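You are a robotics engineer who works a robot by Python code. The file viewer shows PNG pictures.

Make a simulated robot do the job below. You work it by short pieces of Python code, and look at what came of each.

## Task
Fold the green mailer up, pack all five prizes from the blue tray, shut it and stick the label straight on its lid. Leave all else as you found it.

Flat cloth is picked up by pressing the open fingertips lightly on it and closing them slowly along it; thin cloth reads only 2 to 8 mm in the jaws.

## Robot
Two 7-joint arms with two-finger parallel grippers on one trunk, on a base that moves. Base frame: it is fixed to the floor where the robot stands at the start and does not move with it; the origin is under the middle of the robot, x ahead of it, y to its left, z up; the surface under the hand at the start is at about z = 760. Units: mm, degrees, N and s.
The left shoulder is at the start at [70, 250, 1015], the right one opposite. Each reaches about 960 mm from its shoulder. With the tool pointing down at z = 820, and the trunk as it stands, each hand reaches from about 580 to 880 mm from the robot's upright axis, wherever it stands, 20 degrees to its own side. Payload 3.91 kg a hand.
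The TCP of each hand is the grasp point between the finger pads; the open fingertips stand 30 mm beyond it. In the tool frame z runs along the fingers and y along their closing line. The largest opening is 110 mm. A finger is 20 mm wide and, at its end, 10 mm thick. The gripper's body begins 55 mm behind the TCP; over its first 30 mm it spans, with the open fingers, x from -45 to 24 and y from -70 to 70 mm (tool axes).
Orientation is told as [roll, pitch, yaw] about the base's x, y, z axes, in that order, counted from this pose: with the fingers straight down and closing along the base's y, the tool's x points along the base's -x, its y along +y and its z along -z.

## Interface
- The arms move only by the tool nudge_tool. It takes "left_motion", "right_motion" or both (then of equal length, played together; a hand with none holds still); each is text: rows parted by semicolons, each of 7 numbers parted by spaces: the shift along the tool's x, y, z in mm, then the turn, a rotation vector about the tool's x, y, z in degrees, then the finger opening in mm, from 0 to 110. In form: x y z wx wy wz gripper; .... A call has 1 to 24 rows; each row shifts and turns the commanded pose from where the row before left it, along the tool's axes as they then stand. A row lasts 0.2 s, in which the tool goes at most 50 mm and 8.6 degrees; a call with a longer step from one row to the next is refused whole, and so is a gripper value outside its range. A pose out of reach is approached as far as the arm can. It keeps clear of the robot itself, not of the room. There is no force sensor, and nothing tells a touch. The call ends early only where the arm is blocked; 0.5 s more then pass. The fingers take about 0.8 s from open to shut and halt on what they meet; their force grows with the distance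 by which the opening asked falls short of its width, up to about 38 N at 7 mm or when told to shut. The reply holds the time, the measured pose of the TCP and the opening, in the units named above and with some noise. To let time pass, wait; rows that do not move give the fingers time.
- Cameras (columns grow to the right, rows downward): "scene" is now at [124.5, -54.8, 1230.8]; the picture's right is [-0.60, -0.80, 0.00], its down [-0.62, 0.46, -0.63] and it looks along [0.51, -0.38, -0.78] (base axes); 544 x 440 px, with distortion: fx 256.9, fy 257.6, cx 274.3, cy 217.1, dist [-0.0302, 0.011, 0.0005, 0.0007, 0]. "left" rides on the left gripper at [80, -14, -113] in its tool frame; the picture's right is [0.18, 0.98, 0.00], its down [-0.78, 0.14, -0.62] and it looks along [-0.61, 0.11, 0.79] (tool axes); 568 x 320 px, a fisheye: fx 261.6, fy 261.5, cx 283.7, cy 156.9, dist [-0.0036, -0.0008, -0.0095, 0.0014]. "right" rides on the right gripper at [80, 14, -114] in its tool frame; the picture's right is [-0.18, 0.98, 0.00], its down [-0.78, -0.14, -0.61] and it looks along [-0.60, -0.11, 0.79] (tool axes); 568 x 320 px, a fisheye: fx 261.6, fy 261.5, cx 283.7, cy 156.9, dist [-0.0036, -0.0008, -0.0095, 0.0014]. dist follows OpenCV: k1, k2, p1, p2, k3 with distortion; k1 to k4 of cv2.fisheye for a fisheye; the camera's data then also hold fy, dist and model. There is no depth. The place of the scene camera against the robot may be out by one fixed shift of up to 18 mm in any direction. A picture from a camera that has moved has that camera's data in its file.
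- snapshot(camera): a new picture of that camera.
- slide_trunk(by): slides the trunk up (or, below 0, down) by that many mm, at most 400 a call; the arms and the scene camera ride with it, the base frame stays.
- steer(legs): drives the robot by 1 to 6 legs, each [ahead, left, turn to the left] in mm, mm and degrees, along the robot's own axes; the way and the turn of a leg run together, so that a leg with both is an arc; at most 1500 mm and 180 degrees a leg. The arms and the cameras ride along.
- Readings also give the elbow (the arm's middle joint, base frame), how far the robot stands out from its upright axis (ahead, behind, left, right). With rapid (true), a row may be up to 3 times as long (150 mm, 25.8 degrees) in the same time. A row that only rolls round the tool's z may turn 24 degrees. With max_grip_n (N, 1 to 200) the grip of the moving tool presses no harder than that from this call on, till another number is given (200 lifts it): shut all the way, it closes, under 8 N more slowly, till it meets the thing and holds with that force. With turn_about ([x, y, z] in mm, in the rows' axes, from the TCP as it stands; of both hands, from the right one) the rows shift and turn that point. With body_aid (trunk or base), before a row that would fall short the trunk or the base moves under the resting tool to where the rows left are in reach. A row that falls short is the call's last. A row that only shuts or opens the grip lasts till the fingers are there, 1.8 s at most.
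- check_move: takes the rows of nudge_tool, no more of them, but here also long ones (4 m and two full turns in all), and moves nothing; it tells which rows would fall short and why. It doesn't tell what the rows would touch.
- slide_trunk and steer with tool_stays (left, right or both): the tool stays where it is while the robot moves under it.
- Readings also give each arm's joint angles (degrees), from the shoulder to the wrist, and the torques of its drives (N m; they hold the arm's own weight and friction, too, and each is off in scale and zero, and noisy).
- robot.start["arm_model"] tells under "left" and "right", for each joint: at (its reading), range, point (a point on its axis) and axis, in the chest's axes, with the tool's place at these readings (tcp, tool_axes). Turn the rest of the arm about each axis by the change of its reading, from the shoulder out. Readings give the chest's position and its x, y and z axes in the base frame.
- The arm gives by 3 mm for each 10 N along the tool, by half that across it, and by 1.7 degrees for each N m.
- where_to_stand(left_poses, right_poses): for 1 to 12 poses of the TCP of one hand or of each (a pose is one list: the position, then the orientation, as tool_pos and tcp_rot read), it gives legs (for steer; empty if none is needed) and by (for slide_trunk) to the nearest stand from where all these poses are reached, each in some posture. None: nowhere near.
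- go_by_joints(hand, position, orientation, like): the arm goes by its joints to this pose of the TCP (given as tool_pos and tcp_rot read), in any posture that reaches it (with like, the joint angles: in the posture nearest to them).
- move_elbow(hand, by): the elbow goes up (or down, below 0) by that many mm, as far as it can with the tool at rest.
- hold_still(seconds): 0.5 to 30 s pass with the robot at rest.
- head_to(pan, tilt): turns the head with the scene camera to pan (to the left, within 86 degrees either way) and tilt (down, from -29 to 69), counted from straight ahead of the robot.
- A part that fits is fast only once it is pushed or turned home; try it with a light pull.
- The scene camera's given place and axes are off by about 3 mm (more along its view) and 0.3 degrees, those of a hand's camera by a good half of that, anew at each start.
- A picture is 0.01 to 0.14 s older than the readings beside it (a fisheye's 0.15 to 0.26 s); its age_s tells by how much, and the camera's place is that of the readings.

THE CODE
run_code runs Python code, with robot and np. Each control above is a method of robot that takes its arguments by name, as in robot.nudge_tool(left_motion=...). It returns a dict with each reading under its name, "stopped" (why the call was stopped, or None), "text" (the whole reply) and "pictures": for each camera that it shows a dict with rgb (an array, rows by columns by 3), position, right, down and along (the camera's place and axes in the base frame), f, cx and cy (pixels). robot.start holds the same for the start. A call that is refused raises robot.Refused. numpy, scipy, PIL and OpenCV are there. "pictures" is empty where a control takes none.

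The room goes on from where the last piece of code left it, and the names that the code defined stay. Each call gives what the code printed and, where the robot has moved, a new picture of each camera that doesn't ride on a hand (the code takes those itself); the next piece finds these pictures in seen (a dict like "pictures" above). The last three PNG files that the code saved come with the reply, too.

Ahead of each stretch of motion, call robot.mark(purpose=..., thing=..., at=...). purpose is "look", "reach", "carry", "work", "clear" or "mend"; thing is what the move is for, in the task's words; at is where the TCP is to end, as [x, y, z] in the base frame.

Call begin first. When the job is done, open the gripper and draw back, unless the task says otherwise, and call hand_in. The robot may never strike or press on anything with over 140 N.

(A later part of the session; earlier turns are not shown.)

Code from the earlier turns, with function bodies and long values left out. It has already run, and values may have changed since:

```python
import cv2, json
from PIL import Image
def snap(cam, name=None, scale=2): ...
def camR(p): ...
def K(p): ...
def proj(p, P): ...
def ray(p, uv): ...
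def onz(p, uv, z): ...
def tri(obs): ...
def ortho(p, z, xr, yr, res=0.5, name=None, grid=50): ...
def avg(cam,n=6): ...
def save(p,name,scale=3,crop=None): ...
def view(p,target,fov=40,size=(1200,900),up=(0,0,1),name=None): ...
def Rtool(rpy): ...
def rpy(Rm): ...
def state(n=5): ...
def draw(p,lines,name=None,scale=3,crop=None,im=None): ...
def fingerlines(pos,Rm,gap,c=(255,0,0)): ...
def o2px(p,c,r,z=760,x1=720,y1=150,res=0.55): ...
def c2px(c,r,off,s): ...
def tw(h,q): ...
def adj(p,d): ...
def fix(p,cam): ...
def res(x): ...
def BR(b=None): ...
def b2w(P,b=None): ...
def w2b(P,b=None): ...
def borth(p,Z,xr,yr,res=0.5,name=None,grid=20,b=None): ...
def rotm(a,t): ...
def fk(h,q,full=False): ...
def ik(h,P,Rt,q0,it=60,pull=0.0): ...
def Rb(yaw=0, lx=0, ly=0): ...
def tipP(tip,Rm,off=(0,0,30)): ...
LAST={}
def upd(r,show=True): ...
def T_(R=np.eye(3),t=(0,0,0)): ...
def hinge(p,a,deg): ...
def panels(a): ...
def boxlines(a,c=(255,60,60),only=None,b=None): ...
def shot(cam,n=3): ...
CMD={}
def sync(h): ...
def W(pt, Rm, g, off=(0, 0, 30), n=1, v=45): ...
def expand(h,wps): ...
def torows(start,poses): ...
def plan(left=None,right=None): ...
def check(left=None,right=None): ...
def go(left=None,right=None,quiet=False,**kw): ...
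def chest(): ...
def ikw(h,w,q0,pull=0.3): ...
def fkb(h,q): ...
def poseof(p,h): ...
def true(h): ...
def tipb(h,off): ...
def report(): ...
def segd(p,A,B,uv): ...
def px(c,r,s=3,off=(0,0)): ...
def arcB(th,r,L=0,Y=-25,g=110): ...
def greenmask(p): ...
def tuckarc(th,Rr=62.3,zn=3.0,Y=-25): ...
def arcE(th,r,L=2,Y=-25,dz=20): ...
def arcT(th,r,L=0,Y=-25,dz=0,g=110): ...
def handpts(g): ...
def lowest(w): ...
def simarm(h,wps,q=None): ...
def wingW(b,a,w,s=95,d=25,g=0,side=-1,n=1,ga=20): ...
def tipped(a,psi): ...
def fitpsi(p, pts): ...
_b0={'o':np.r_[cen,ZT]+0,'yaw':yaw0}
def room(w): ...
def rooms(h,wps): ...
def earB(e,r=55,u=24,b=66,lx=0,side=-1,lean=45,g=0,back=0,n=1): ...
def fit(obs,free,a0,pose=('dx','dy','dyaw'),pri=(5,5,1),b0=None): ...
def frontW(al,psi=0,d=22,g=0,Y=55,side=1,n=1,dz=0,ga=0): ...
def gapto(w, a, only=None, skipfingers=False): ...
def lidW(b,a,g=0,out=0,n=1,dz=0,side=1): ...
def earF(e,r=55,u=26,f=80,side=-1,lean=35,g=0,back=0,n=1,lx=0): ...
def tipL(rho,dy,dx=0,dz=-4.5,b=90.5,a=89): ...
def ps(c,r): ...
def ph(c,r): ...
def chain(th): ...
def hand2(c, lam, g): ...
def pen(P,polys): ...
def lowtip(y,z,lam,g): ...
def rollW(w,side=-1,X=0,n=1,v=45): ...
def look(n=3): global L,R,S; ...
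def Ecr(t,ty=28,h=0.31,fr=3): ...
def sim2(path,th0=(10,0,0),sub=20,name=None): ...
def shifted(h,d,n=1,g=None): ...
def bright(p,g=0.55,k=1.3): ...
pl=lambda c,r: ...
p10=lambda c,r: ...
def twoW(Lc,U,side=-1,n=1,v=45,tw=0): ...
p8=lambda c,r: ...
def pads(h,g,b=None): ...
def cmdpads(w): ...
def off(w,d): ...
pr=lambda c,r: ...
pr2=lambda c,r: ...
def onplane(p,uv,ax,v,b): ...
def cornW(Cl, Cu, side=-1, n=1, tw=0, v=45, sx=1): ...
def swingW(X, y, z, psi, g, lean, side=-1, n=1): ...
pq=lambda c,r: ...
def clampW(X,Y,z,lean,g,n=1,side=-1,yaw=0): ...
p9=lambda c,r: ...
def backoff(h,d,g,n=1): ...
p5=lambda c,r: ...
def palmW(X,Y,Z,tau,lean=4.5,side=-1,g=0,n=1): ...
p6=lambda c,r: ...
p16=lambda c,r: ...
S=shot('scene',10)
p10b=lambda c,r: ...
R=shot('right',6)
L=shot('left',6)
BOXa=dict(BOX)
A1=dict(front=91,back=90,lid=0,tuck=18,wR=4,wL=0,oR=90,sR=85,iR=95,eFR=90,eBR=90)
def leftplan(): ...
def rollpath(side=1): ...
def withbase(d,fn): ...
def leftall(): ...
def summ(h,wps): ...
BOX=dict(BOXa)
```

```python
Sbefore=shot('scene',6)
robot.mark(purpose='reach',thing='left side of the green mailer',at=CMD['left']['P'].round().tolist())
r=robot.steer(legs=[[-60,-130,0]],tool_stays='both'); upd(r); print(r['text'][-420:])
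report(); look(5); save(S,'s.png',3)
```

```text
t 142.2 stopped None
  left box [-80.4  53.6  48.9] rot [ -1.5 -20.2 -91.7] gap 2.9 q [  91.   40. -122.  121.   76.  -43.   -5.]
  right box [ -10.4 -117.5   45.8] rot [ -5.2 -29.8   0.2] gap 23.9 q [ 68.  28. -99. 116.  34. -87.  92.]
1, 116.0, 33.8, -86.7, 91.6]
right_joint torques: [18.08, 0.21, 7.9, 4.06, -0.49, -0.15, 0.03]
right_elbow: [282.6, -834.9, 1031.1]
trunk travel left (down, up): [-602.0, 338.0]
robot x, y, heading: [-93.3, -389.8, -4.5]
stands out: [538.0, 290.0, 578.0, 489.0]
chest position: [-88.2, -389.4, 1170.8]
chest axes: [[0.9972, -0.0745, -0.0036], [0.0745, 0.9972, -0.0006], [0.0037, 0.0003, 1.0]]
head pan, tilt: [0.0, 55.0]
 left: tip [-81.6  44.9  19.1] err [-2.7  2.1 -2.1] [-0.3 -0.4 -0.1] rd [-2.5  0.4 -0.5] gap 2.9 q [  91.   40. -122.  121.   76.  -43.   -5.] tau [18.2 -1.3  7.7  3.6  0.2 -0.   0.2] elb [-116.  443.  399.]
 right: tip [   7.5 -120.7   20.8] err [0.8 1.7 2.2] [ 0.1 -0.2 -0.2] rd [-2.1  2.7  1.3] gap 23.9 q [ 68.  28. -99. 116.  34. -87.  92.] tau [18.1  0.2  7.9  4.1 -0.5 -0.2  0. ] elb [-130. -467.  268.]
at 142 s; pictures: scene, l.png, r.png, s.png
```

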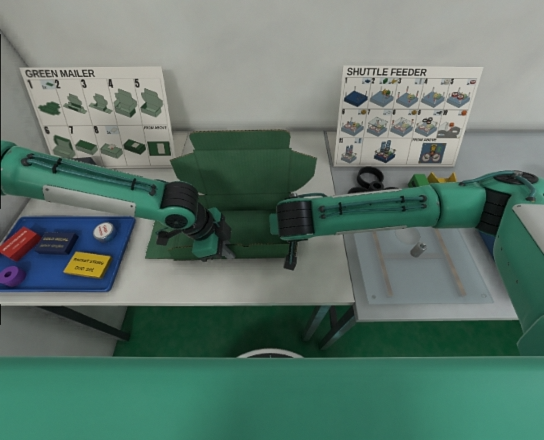

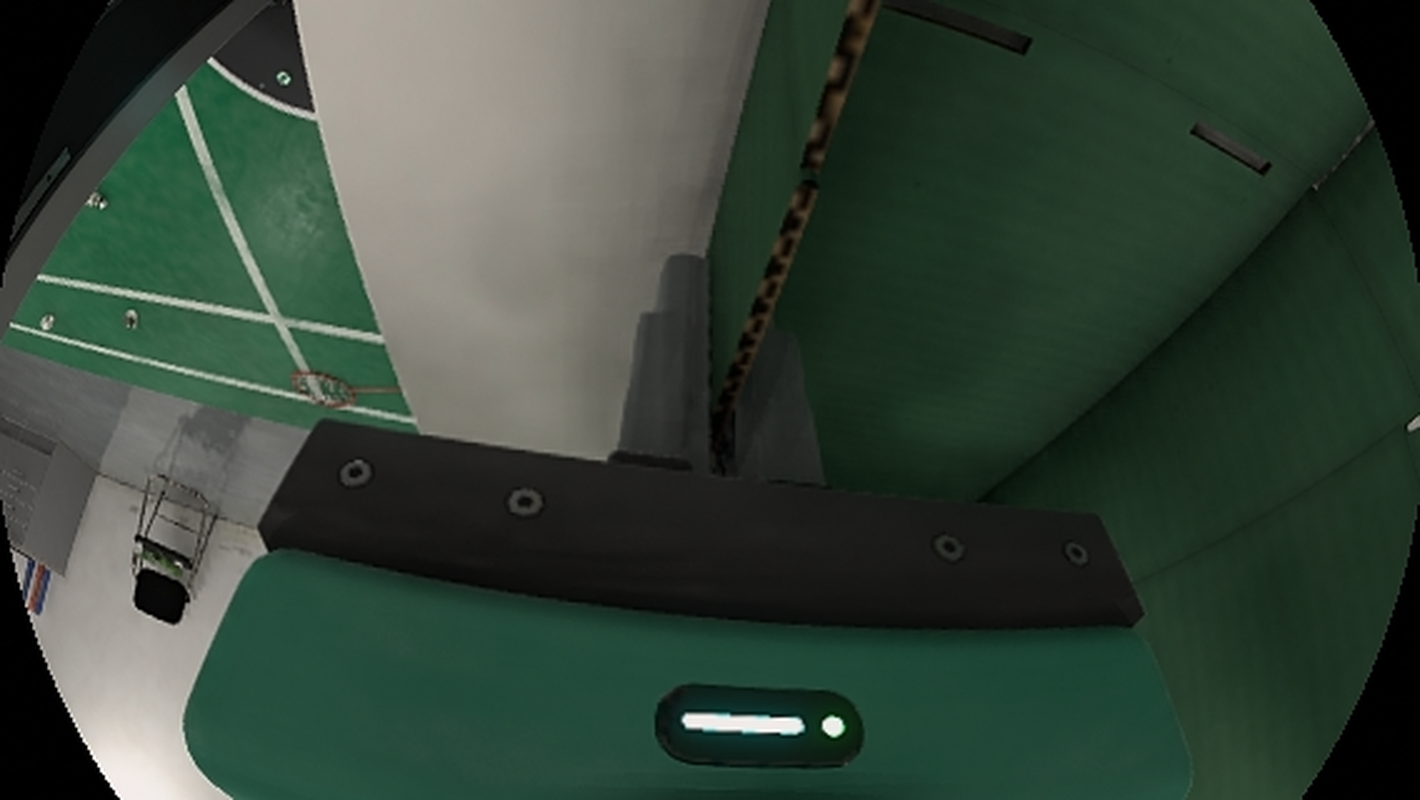

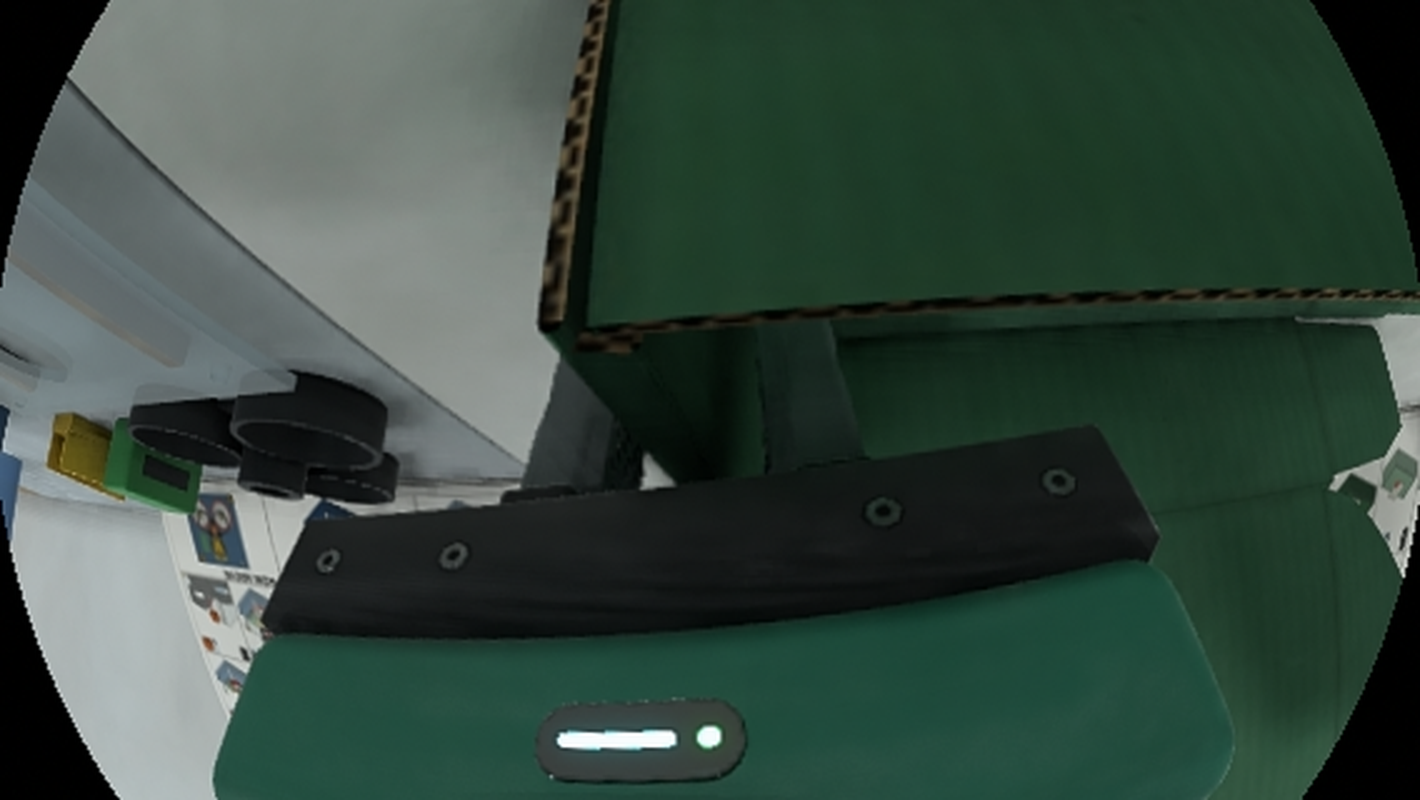

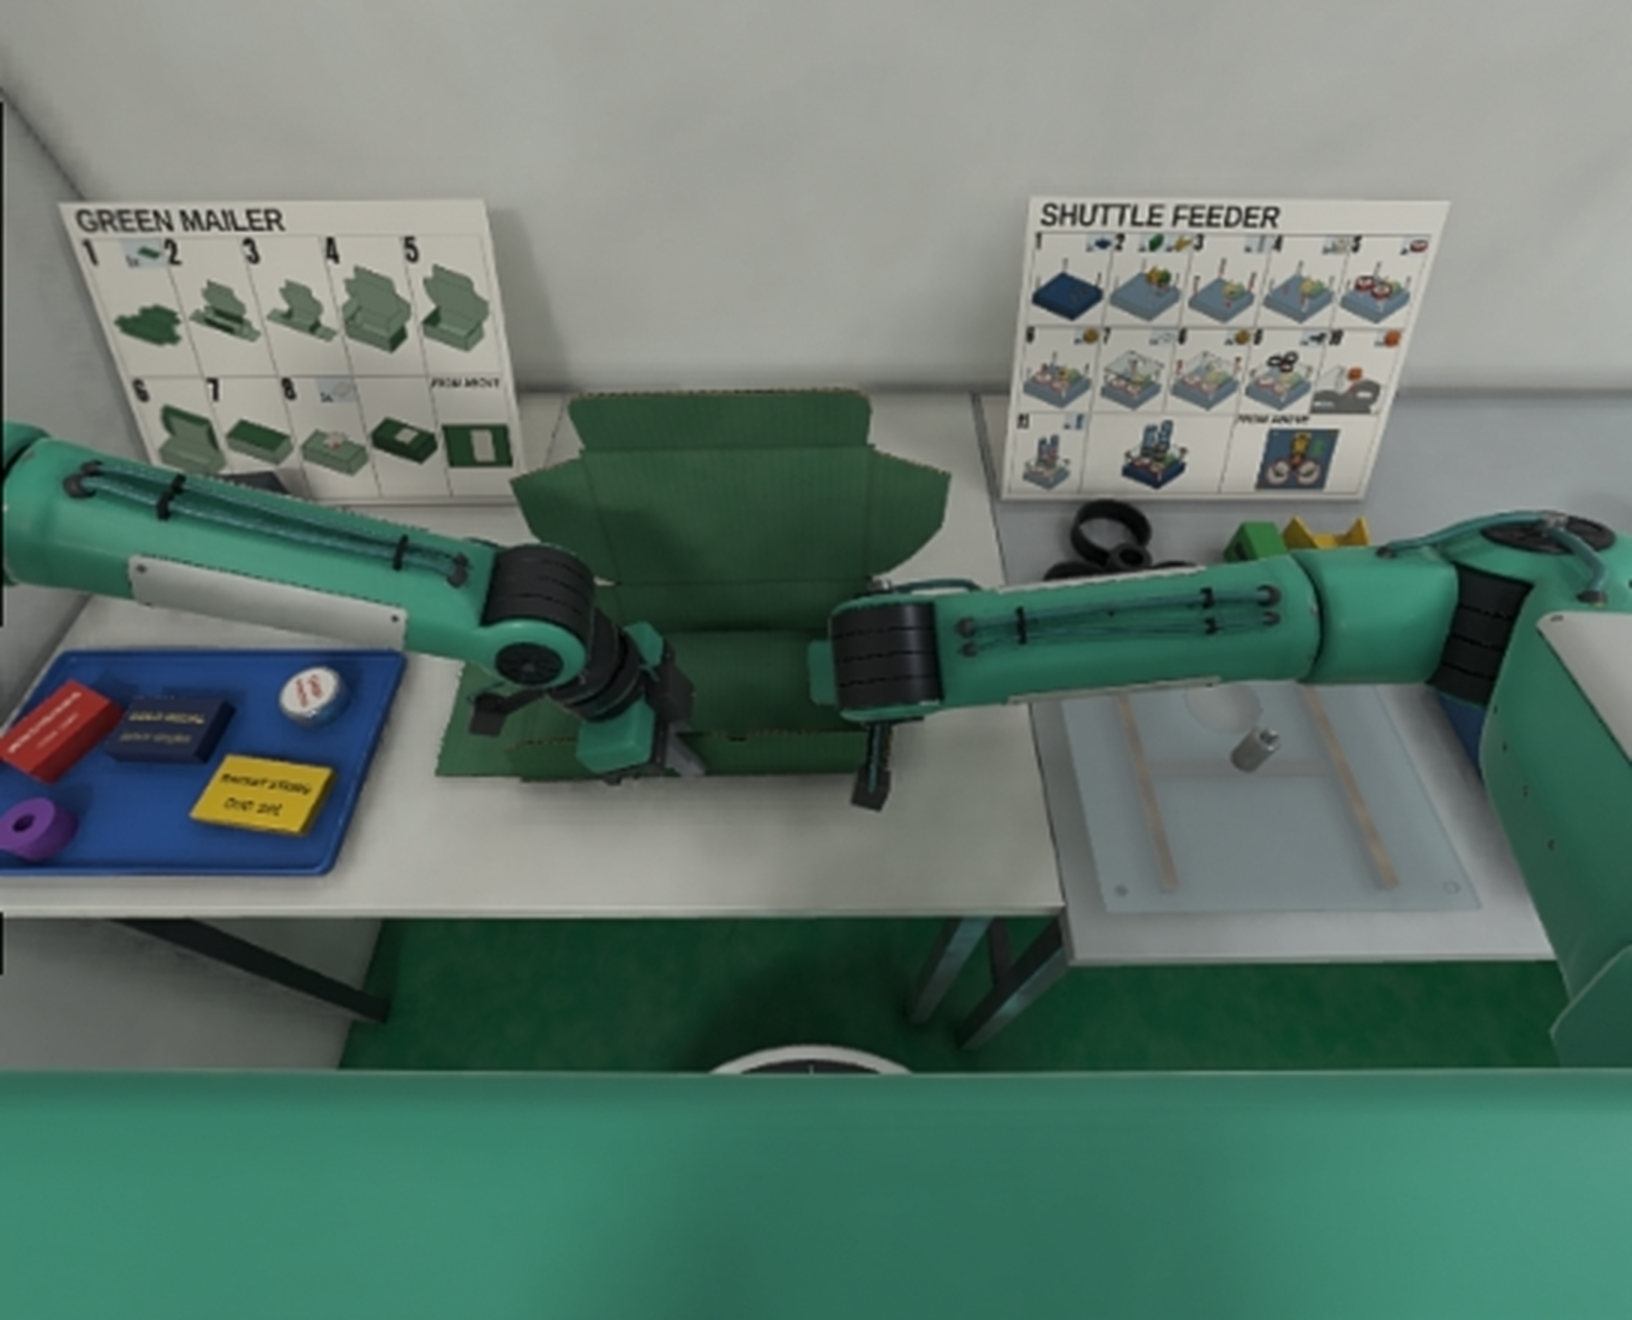

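```python
A_=borth(Sbefore,-2,(-230,300),(-420,480),res=1,grid=0,b=_b0); B_=borth(S,-2,(-230,300),(-420,480),res=1,grid=0,b=_b0)
mix=np.stack([cv2.cvtColor(A_,cv2.COLOR_RGB2GRAY),cv2.cvtColor(B_,cv2.COLOR_RGB2GRAY),cv2.cvtColor(B_,cv2.COLOR_RGB2GRAY)],-1); Image.fromarray(cv2.resize(mix,None,fx=1.6,fy=1.6)).save('l.png')
p3=lambda c,r: px(c,r,3)
obs=[(S,'iL',3,p3(436,775)),(S,'base',(0,3),p3(760,774)),(S,'base',(0,3),p3(850,772)),(S,'front',(1,2),p3(820,733)),(S,'base',(1,2),p3(760,631)),(S,'back',(1,2),p3(700,582)),(S,'lid',1,p3(871,447)),(S,'lid',2,p3(582,451)),(S,'eFL',1,p3(521,781)),
(L,'slot',2,ph(1195,130)),(L,'slot',3,ph(1268,170)),(L,'slot',1,ph(1029,45))]
a,b=fit(obs,['front','back','lid'],dict(front=91,oR=90,back=90,lid=0),pose=('dx','dy','dyaw'),pri=(10,10,3))
oR3=[(R,'oR',3,ph(549,330)),(R,'front',(1,2),ph(800,312)),(R,'front',(1,2),ph(1200,295)),(R,'oR',(0,3),ph(595,10)),(R,'base',(1,2),ph(900,338)),(R,'base',(1,2),ph(1250,320))]
fit(oR3,[],dict(front=91,oR=89,back=90),pose=('dx','dy','dz'),pri=(10,10,10),b0=b)
for h in('left','right'): print(h,pads(h,LAST[h+'_finger_gap'],b))
```

```text
{'front': 90.6, 'back': 87.9, 'lid': 1.6, 'dx': -3.4, 'dy': 3.6, 'dyaw': -0.7} res [-1.3  0.4  0.3  0.3  0.  -0.1 -0.   0.2 -0.4 -1.7 -0.1 -0.4 -0.8  0.4 -0.6  0.1  1.3 -0.6  0.5]
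{'dx': 2.3, 'dy': 0.9, 'dz': 4.1} res [-1.5  0.3  0.2  0.3  2.3  0.3 -0.4]
left [array([-79.9,  31. ,  22.6]), array([-80.2,  49.8,  15.7]), array([-77. ,  31. ,  22.5]), array([-77.3,  49.8,  15.6])]
right [array([  21.1, -135.6,   26.8]), array([   3.8, -136.5,   16.8]), array([  21. , -111.8,   24.9]), array([   3.7, -112.6,   14.9])]
at 142 s; pictures: l.png
```

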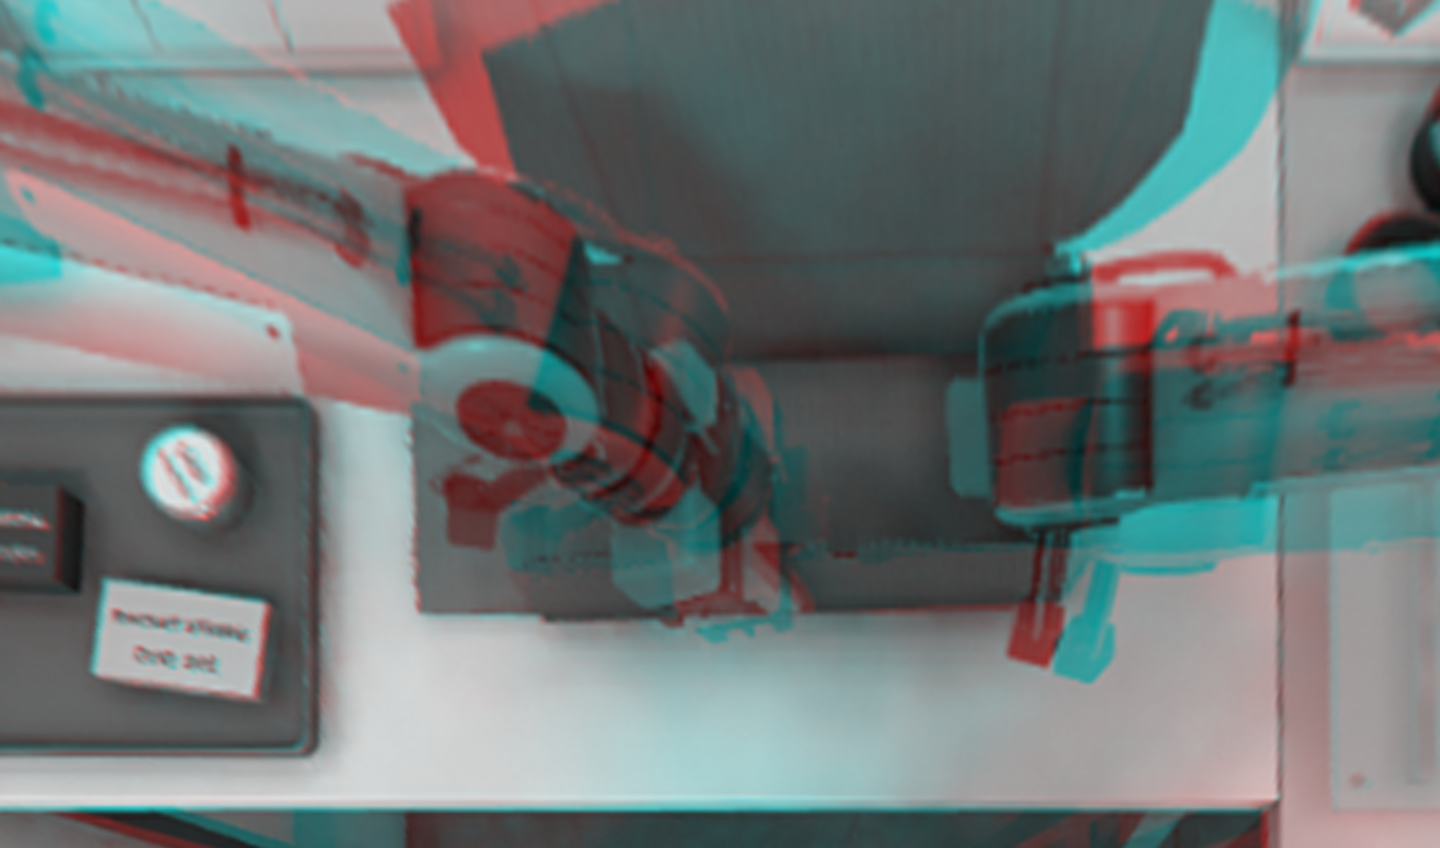

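```python
BOX=b
def earF2(e,yaw,r=55,u=28,lean=30,n=1,gap=13):
    e_=np.radians(e); d=np.array([np.sin(e_),np.cos(e_),0]); m=np.array([np.cos(e_),-np.sin(e_),0])
    return W(np.array([-79,120,u])+r*d-gap*m,Rb(yaw,0,lean),0,(0,0,22),n=n)
Rw=[W([9,-120.5,16],Rb(0,-28,0),0,n=3),W([9,-120.5,16],Rb(0,-28,0),0,n=2),W([9,-120.5,13],Rb(0,-28,0),0,n=2)]
Lw=[backoff('left',0,0,n=3),backoff('left',0,22,n=1),W([-80,72,92],Rb(-90,0,22),22),W([-108,130,85],Rb(-90,0,28),5),W([-103,172,35],Rb(-90,0,30),0)]+[earF2(e,y,n=n) for e,y,n in((0,-90,1),(30,-88,1),(60,-86,1),(90,-86,1),(118,-86,1),(143,-84,1),(164,-80,2))]
check(Lw,Rw); summ('left',Lw)
def earat(w,key,a):
    # the ear's angle at which it just touches the fingers
    for e in range(178,-20,-2):
        if gapto(w,dict(a,**{key:e}),only=[key]).get(key,99)<=1: return e
for p in expand('left',Lw): print(w2b(p['P']+p['R']@[0,0,30]).round(0),round(p['g']),round(lowest(p)),gapto(p,dict(A1,eFL=0),only=['front','oL','iL','lid','wL']),earat(p,'eFL',A1))
```

```text
18 rows: every row is in reach
  elbow Y 389.0 513.0 err 0.0 q min [  84.   41. -119.  113.   78.  -50.  -43.] max [  95.   70. -115.  132.   97.  -37.   -7.] step [4. 8. 2. 4. 5. 3. 8.]
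[-76.  38.  21.] 0 17 {'front': 0} 178
[-76.  38.  21.] 0 17 {'front': 0} 178
[-76.  38.  21.] 0 17 {'front': 0} 178
[-76.  38.  21.] 22 17 {'front': 8} 170
[-78.  55.  57.] 22 53 {'front': 11} 172
[-80.  72.  92.] 22 88 {'front': 18} None
[-94. 101.  88.] 14 84 {'front': 12} None
[-108.  130.   85.] 5 80 {'front': 24} None
[-105.  151.   60.] 2 55 {'front': 28} None
[-103.  172.   35.] 0 30 {'oL': 33, 'iL': 42} -8
[-92. 171.  21.] 0 16 {'front': 42, 'oL': 16, 'iL': 30} 2
[-63. 170.  21.] 0 16 {'front': 42, 'oL': 16, 'iL': 30} 32
[-38. 155.  21.] 0 16 {'front': 40, 'oL': 16, 'iL': 43} 62
[-24. 129.  21.] 0 16 {'front': 42, 'wL': 39, 'oL': 16} 92
[-24. 102.  21.] 0 16 {'front': 33, 'lid': 43, 'wL': 40, 'oL': 20} 122
[-36.  80.  21.] 0 16 {'front': 21, 'oL': 37} 146
[-43.  73.  21.] 0 15 {'front': 18, 'oL': 42} 156
[-51.  67.  21.] 0 15 {'front': 10} 166
at 142 s; pictures: scene
```

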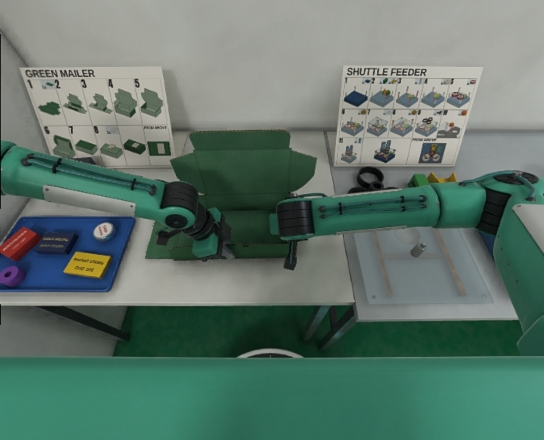

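```python
robot.mark(purpose='work',thing='front-left ear of the green mailer',at=Lw[-1]['P'].round().tolist())
r=go(Lw,Rw,max_grip_n=22); look(4); o4=(80,30); save(S,'s.png',4,(80,30,400,310))
```

```text
t 146.4 rows 18
 left: tip [-54.9  66.5  20.8] err [-3.8 -0.1 -0.4] [-0.1 -0.4  0. ] rd [-3.3  0.5 -0.1] gap 0.1 q [  88.   49. -121.  119.   84.  -34.  -12.] tau [16.8 -0.8  8.8  4.5  0.3  0.5  0. ] elb [-158.  490.  385.]
 right: tip [   8.9 -118.9   18.4] err [-0.3  1.5  5.3] [ 0.1 -0.3 -0. ] rd [-1.9  2.2  3.4] gap 9.2 q [ 67.  29. -97. 116.  35. -83.  92.] tau [15.8  0.9  5.6  2.9  0.4  0.3 -0.1] elb [-128. -486.  262.]
at 146 s; pictures: scene, l.png, r.png, s.png
```

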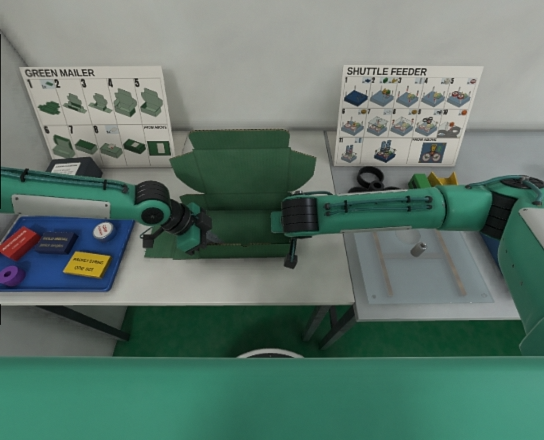

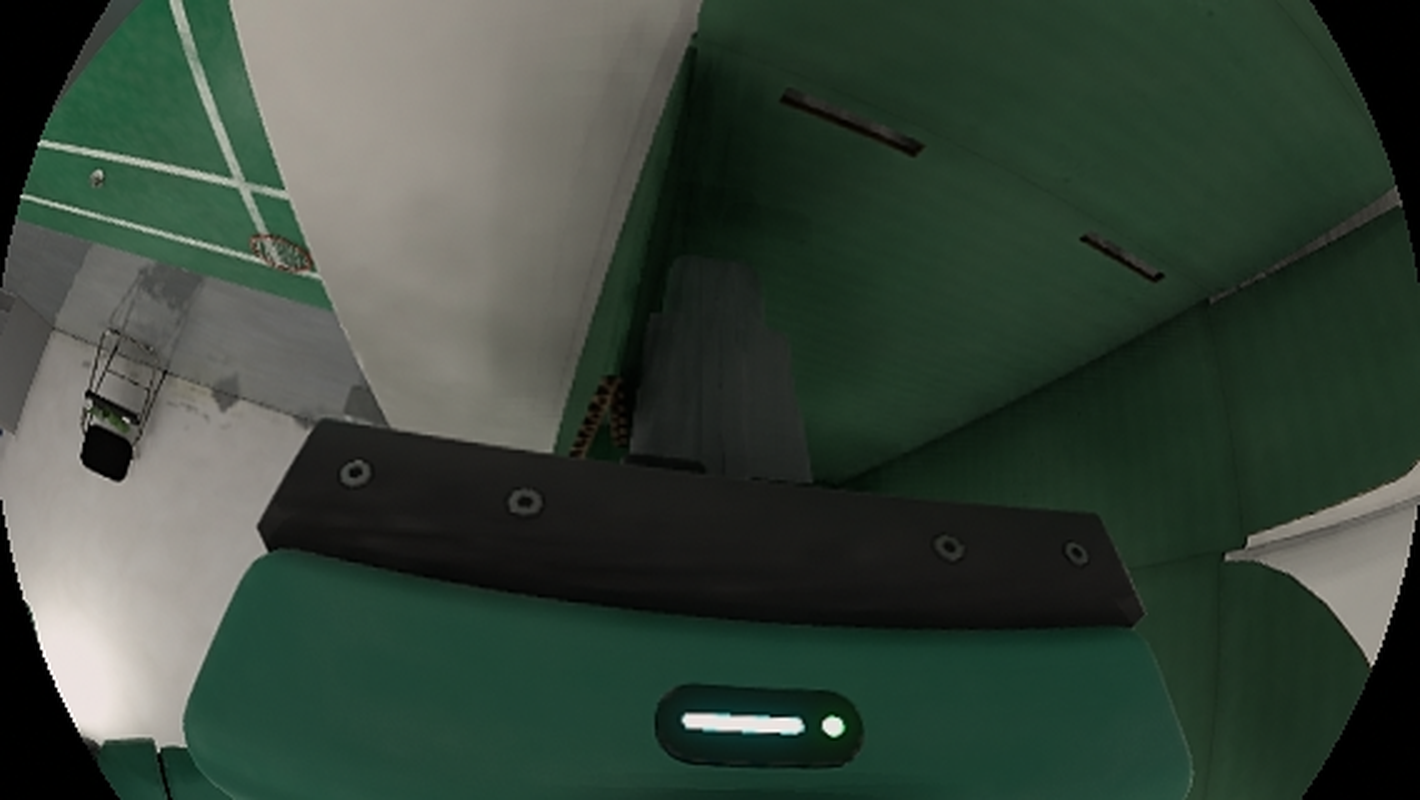

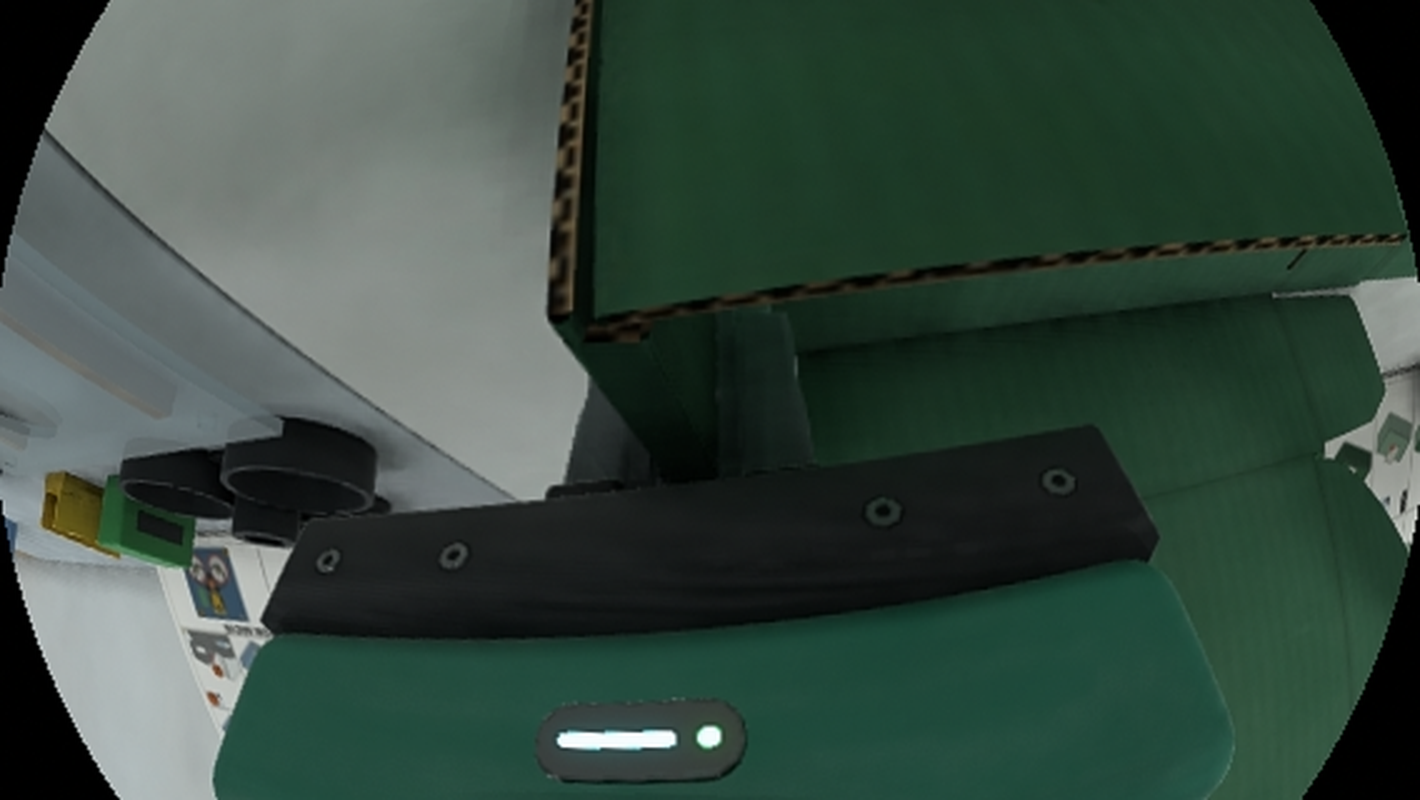

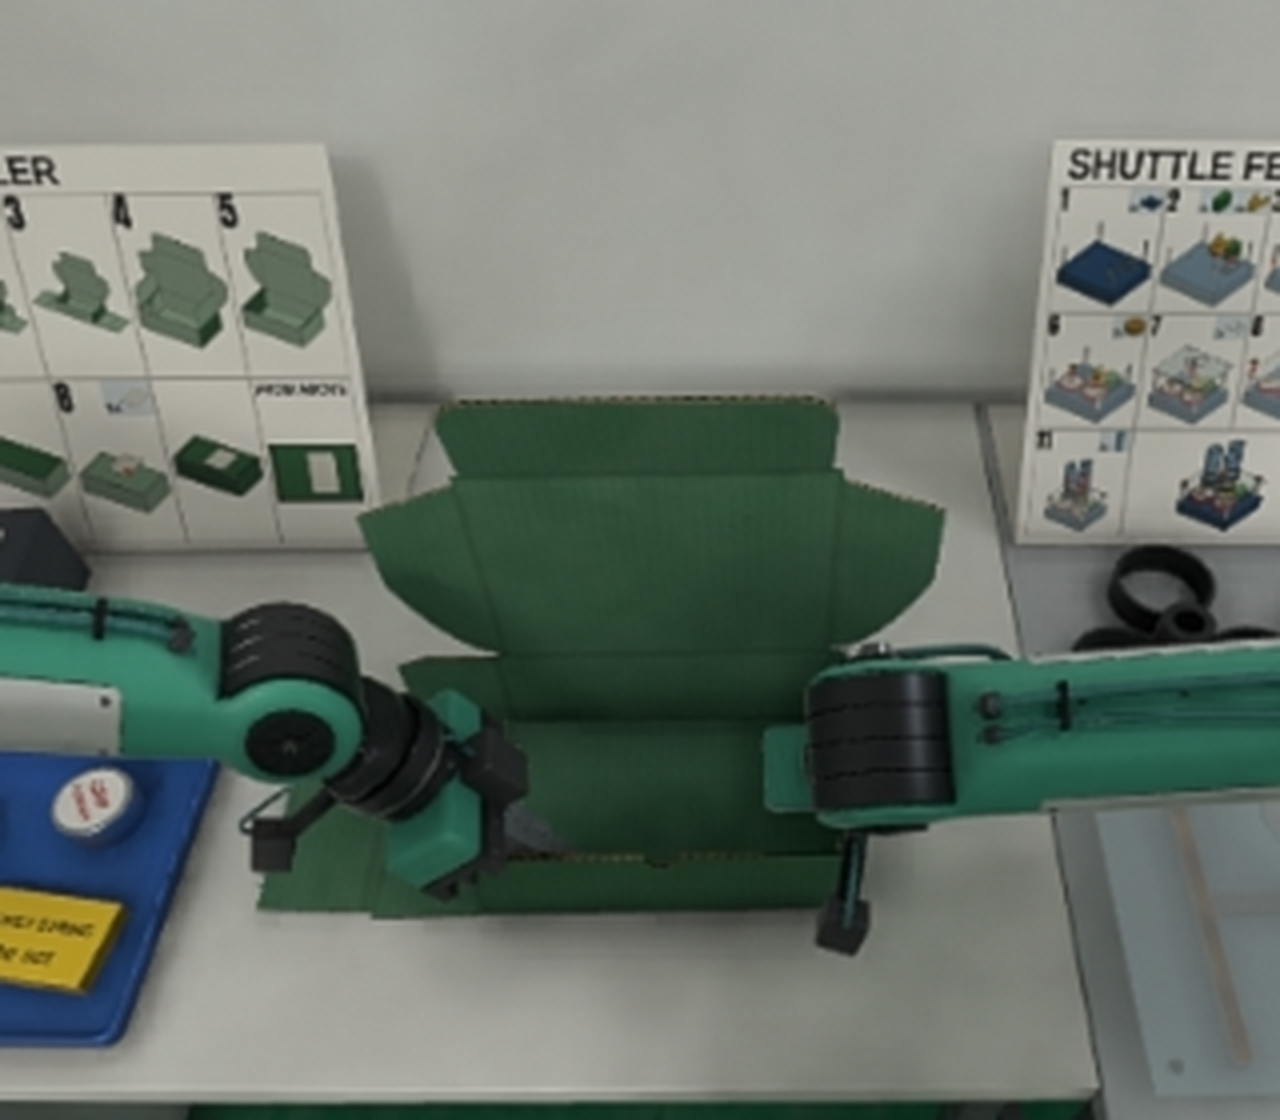

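```python
def ps(c,r): return px(c,r,4,o4)
def earB2(e,lx,lean,yaw=0,r=55,u=26,n=1,gap=13):
    e_=np.radians(e); d=np.array([-np.sin(e_),np.cos(e_),0]); m=np.array([-np.cos(e_),-np.sin(e_),0])
    return W(np.array([79,120,u])+r*d-gap*m,Rb(yaw,lx,lean),0,(0,0,22),n=n)
Lw=[W([-38,100,90],Rb(-65,0,32),0),W([25,222,88],Rb(-28,0,40),0),W([100,228,55],Rb(-5,0,45),0),W([104,180,22],Rb(0,0,45),0)]+[earB2(e,lx,ln,n=n) for e,lx,ln,n in((15,0,45,1),(45,-2,44,1),(72,-6,42,1),(98,-12,39,1),(122,-18,36,1),(145,-23,33,1),(166,-26,32,2))]
check(Lw,None); summ('left',Lw); rooms('left',Lw)
A1=dict(A1,back=88.5,lid=1,eFL=85)
for p in expand('left',Lw): print(w2b(p['P']+p['R']@[0,0,30]).round(0),round(p['g']),round(lowest(p)),gapto(p,dict(A1,eBL=-6),only=['front','back','eFL','oL','iL','lid','wL','tuck']),earat(p,'eBL',A1))
```

```text
20 rows: every row is in reach
  elbow Y 432.0 504.0 err 0.0 q min [  77.   49. -122.   84.   40.  -53.  -13.] max [  94.   67. -105.  120.  139.  -20.   99.] step [ 6.  4.  7.  8. 34. 10. 33.]
left 20 rows, least clearance {'table': 13, 'wall': 315, 'poster': 318, 'own': 140}
[-45.  83.  56.] 0 49 {'front': 16, 'eFL': 16} None
[-38. 100.  90.] 0 83 {'front': 31, 'eFL': 21} None
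[-25. 124.  90.] 0 82 {'front': 42, 'eFL': 20, 'wL': 42} None
[-13. 149.  89.] 0 81 {'eFL': 33} None
[ -0. 173.  89.] 0 80 {} None
[ 12. 198.  88.] 0 80 {} None
[ 25. 222.  88.] 0 79 {} None
[ 50. 224.  77.] 0 68 {} None
[ 75. 226.  66.] 0 58 {} None
[100. 228.  55.] 0 47 {} None
[102. 204.  39.] 0 31 {'wL': 45, 'oL': 37, 'iL': 35} None
[104. 180.  22.] 0 15 {'wL': 25, 'oL': 20, 'iL': 29} -10
[ 77. 171.  20.] 0 13 {'back': 44, 'wL': 18, 'oL': 13, 'iL': 28} 16
[ 50. 163.  20.] 0 13 {'back': 41, 'wL': 14, 'oL': 13, 'iL': 31} 50
[ 32. 144.  20.] 0 13 {'back': 42, 'eFL': 28, 'wL': 35, 'oL': 13, 'iL': 40} 76
[ 24. 120.  20.] 0 12 {'eFL': 13, 'wL': 36, 'oL': 12, 'iL': 42} 98
[28. 97. 20.] 0 11 {'front': 45, 'back': 42, 'eFL': 7, 'wL': 43, 'oL': 22, 'iL': 45} 126
[40. 78. 20.] 0 11 {'front': 24, 'back': 30, 'lid': 42, 'eFL': 10, 'wL': 41, 'oL': 35} 148
[48. 72. 20.] 0 11 {'front': 16, 'back': 22, 'lid': 36, 'eFL': 8, 'wL': 36, 'oL': 39} 158
[57. 66. 20.] 0 11 {'front': 9, 'back': 14, 'lid': 30, 'eFL': 10, 'wL': 30, 'oL': 43} 168
at 146 s; pictures: scene
```

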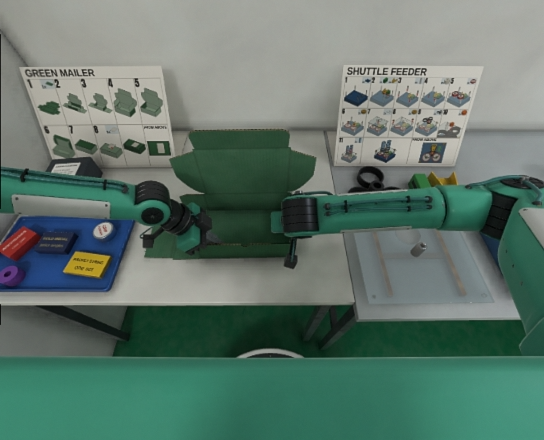

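```python
Lw=Lw[:4]+[earB2(e,lx,ln,n=n,u=30) for e,lx,ln,n in((15,0,45,1),(45,-2,44,1),(72,-5,42,1),(98,-9,39,1),(122,-13,36,1),(145,-17,33,1),(166,-20,32,2))]
for p in expand('left',Lw)[-7:]: print(w2b(p['P']+p['R']@[0,0,30]).round(0),round(lowest(p)),gapto(p,dict(A1,eBL=-6),only=['front','back','eFL','lid','wL','tuck']),earat(p,'eBL',A1))
robot.mark(purpose='work',thing='back-left ear of the green mailer',at=Lw[-1]['P'].round().tolist())
r=go(Lw,None); look(4); save(S,'s.png',4,(80,30,400,310))
```

```text
[ 50. 163.  24.] 17 {'back': 41, 'wL': 13} 50
[ 31. 144.  24.] 17 {'back': 42, 'eFL': 28, 'wL': 34} 76
[ 24. 120.  24.] 16 {'eFL': 15, 'wL': 30} 98
[27. 97. 24.] 16 {'back': 42, 'eFL': 13, 'wL': 34} 126
[39. 78. 24.] 16 {'front': 35, 'back': 31, 'lid': 31, 'eFL': 19, 'wL': 30} 148
[47. 72. 24.] 16 {'front': 28, 'back': 23, 'lid': 25, 'eFL': 19, 'wL': 24} 158
[56. 66. 24.] 15 {'front': 21, 'back': 14, 'lid': 19, 'eFL': 17, 'wL': 19} 166
t 150.8 rows 20
 left: tip [54.8 63.9 23.6] err [-1.2 -1.8 -0.2] [-0.4 -0.3  0.1] rd [-2.3  1.4 -1.6] gap 0.1 q [  87.   47. -120.  112.   52.  -27.   94.] tau [19.5  0.1 10.1  3.  -0.2  0.7  0.1] elb [-144.  475.  376.]
 right: tip [   9.  -118.    18.1] err [-0.1  2.3  5. ] [ 0.2 -0.2  0.3] rd [-2.2  2.7  3.3] gap 9.2 q [ 67.  29. -97. 116.  35. -83.  92.] tau [15.6  0.6  5.8  2.3  0.2 -0.1  0.1] elb [-132. -483.  264.]
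at 151 s; pictures: scene, l.png, r.png, s.png
```

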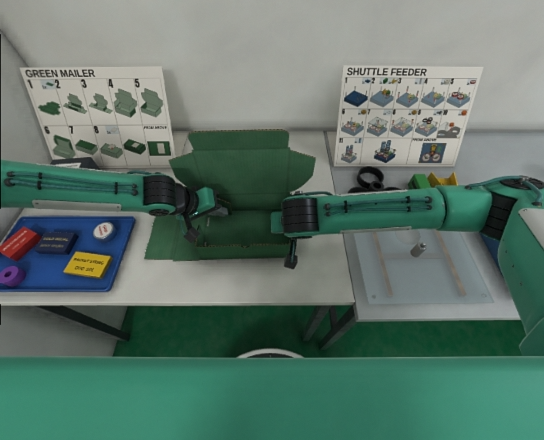

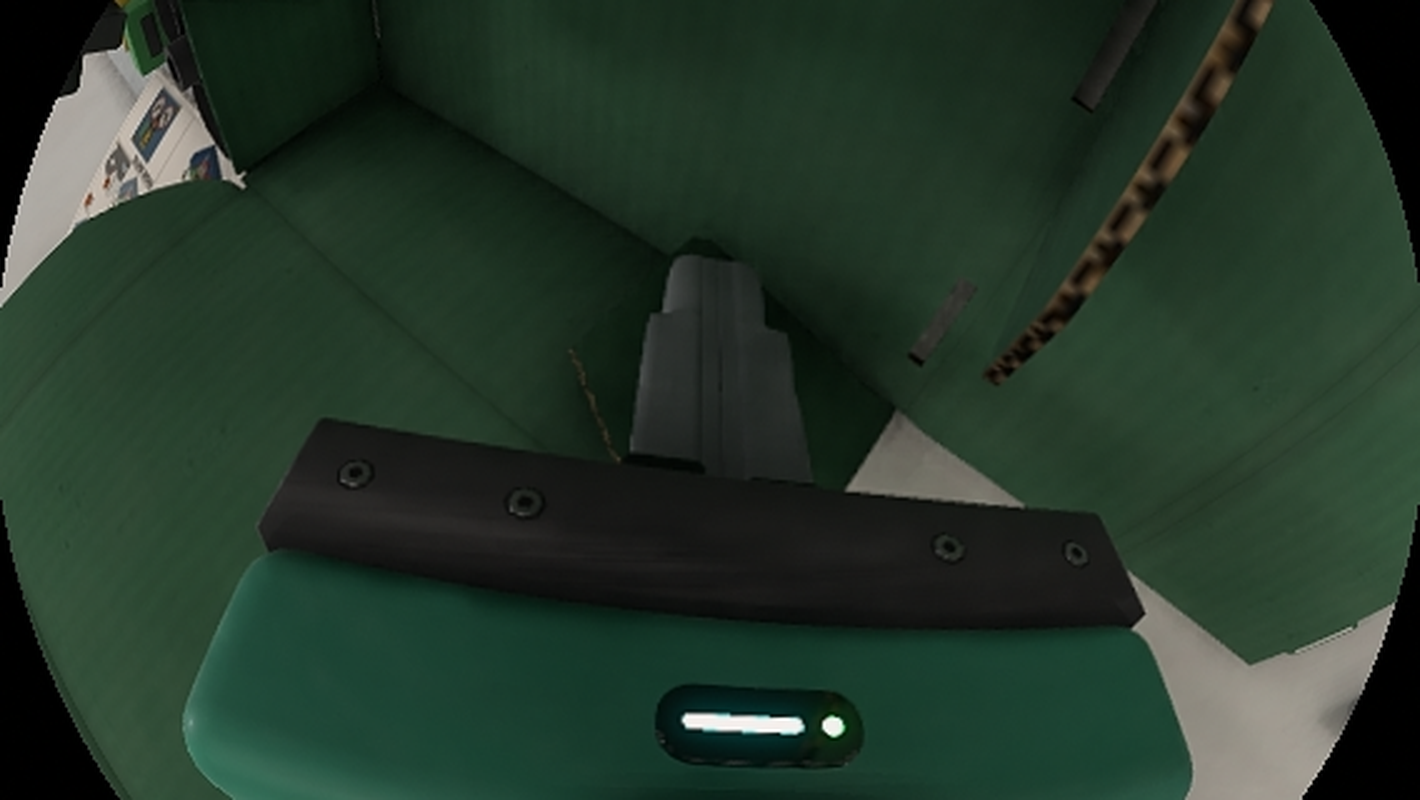

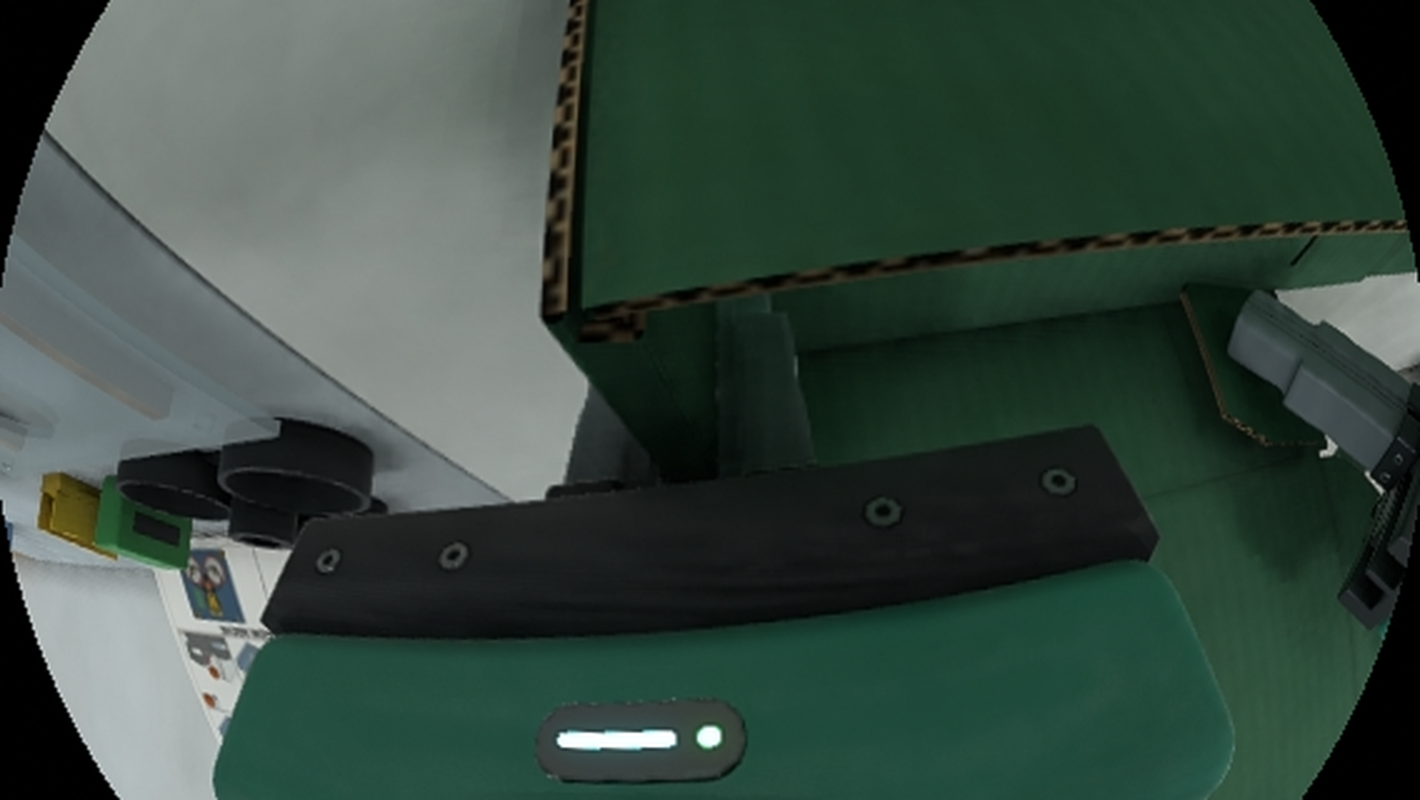

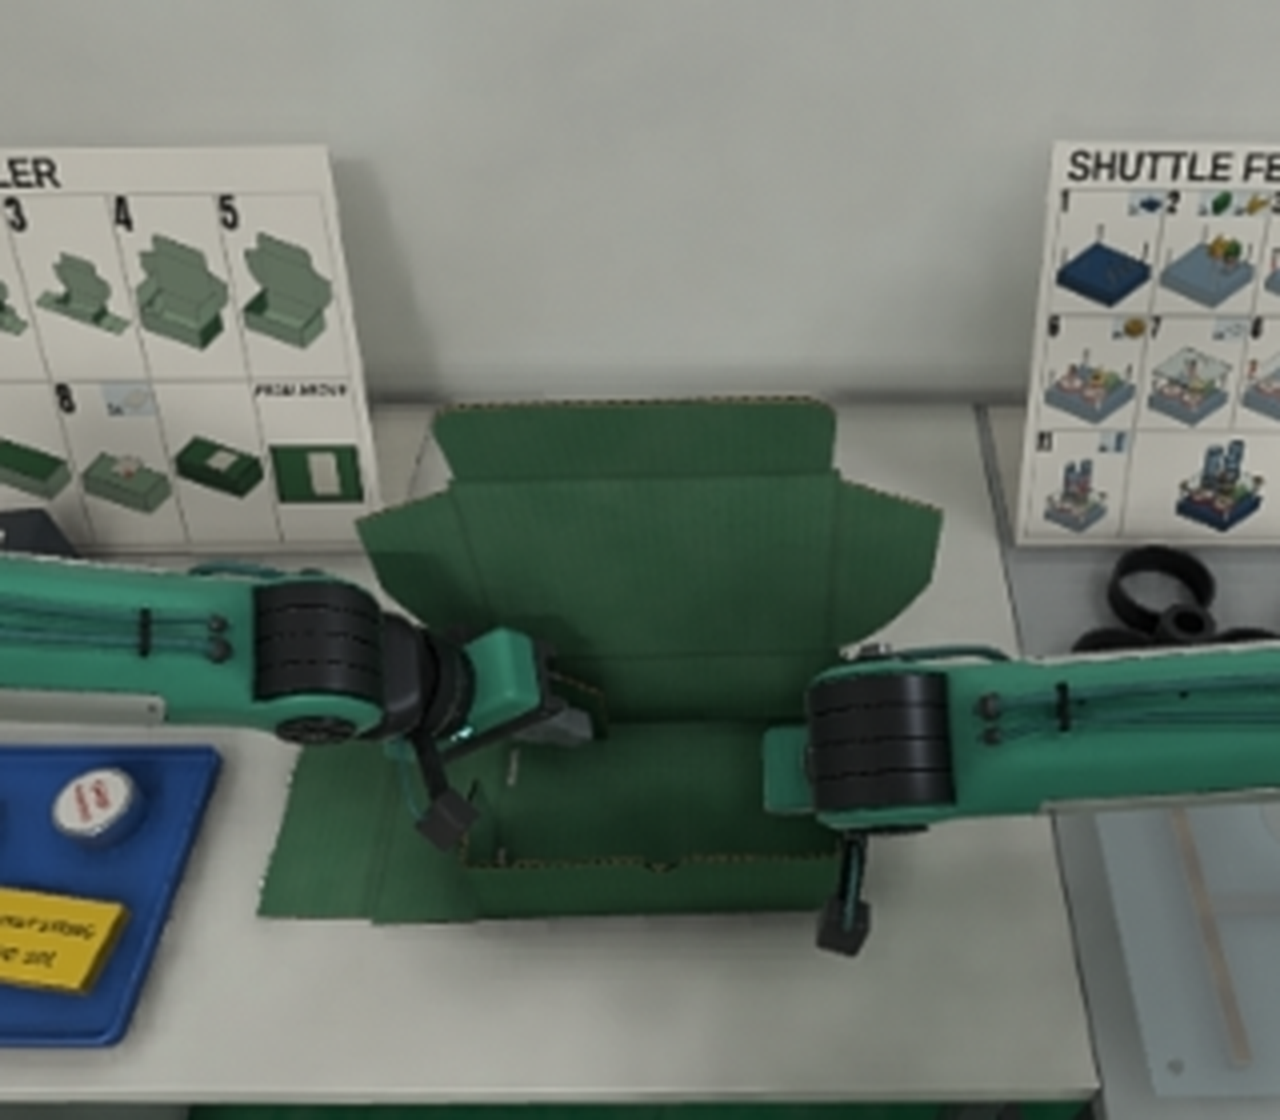

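```python
obs=[(S,'iL',3,ps(258,915)),(S,'oL',3,ps(373,924)),(S,'base',(0,3),ps(780,911)),(S,'base',(0,3),ps(520,919)),(S,'front',(1,2),ps(780,858)),(S,'front',2,ps(465,866)),(S,'base',(1,2),ps(700,721)),(S,'back',(1,2),ps(700,655)),(S,'lid',1,ps(838,470)),(S,'lid',2,ps(450,483)),(S,'eFL',2,ps(476,783)),
(L,'slot',2,ph(967,283)),(L,'slot',3,ph(916,360)),(L,'slot',1,ph(1083,105)),(L,'eFL',2,ph(990,380)),(L,'eFL',(3,4),ph(1200,95)),(L,'iL',2,ph(1250,664)),(L,'base',(1,2),ph(550,187)),(L,'back',(1,2),ph(400,330)),(L,'eBL',1,ph(695,237)),(L,'eBL',2,ph(571,348))]
a,b=fit(obs,['front','back','lid','eFL','eBL','oL'],dict(front=90,back=89,lid=1,eFL=80,eBL=165,oL=0),pose=('dx','dy','dyaw'),pri=(10,10,3))
```

```text
{'front': 87.9, 'back': 90.1, 'lid': -0.7, 'eFL': 86.5, 'eBL': 165.3, 'oL': 0.6, 'dx': 3.3, 'dy': -1.8, 'dyaw': 0.8} res [ 0.4 -0.2  0.8 -0.9 -1.4 -1.1 -0.5  0.1  0.2 -1.1 -0.5  1.4  0.3  0.2 -0.4  0.6 -1.6  0.9 -0.5 -0.3 -0.  -0.  -1.  -0.3  0.5 -0.  -0.3 -0.1  1.8  1.1  1.3
  0.3 -0.1  0.5]
at 151 s; pictures: none, as the robot has not moved
```

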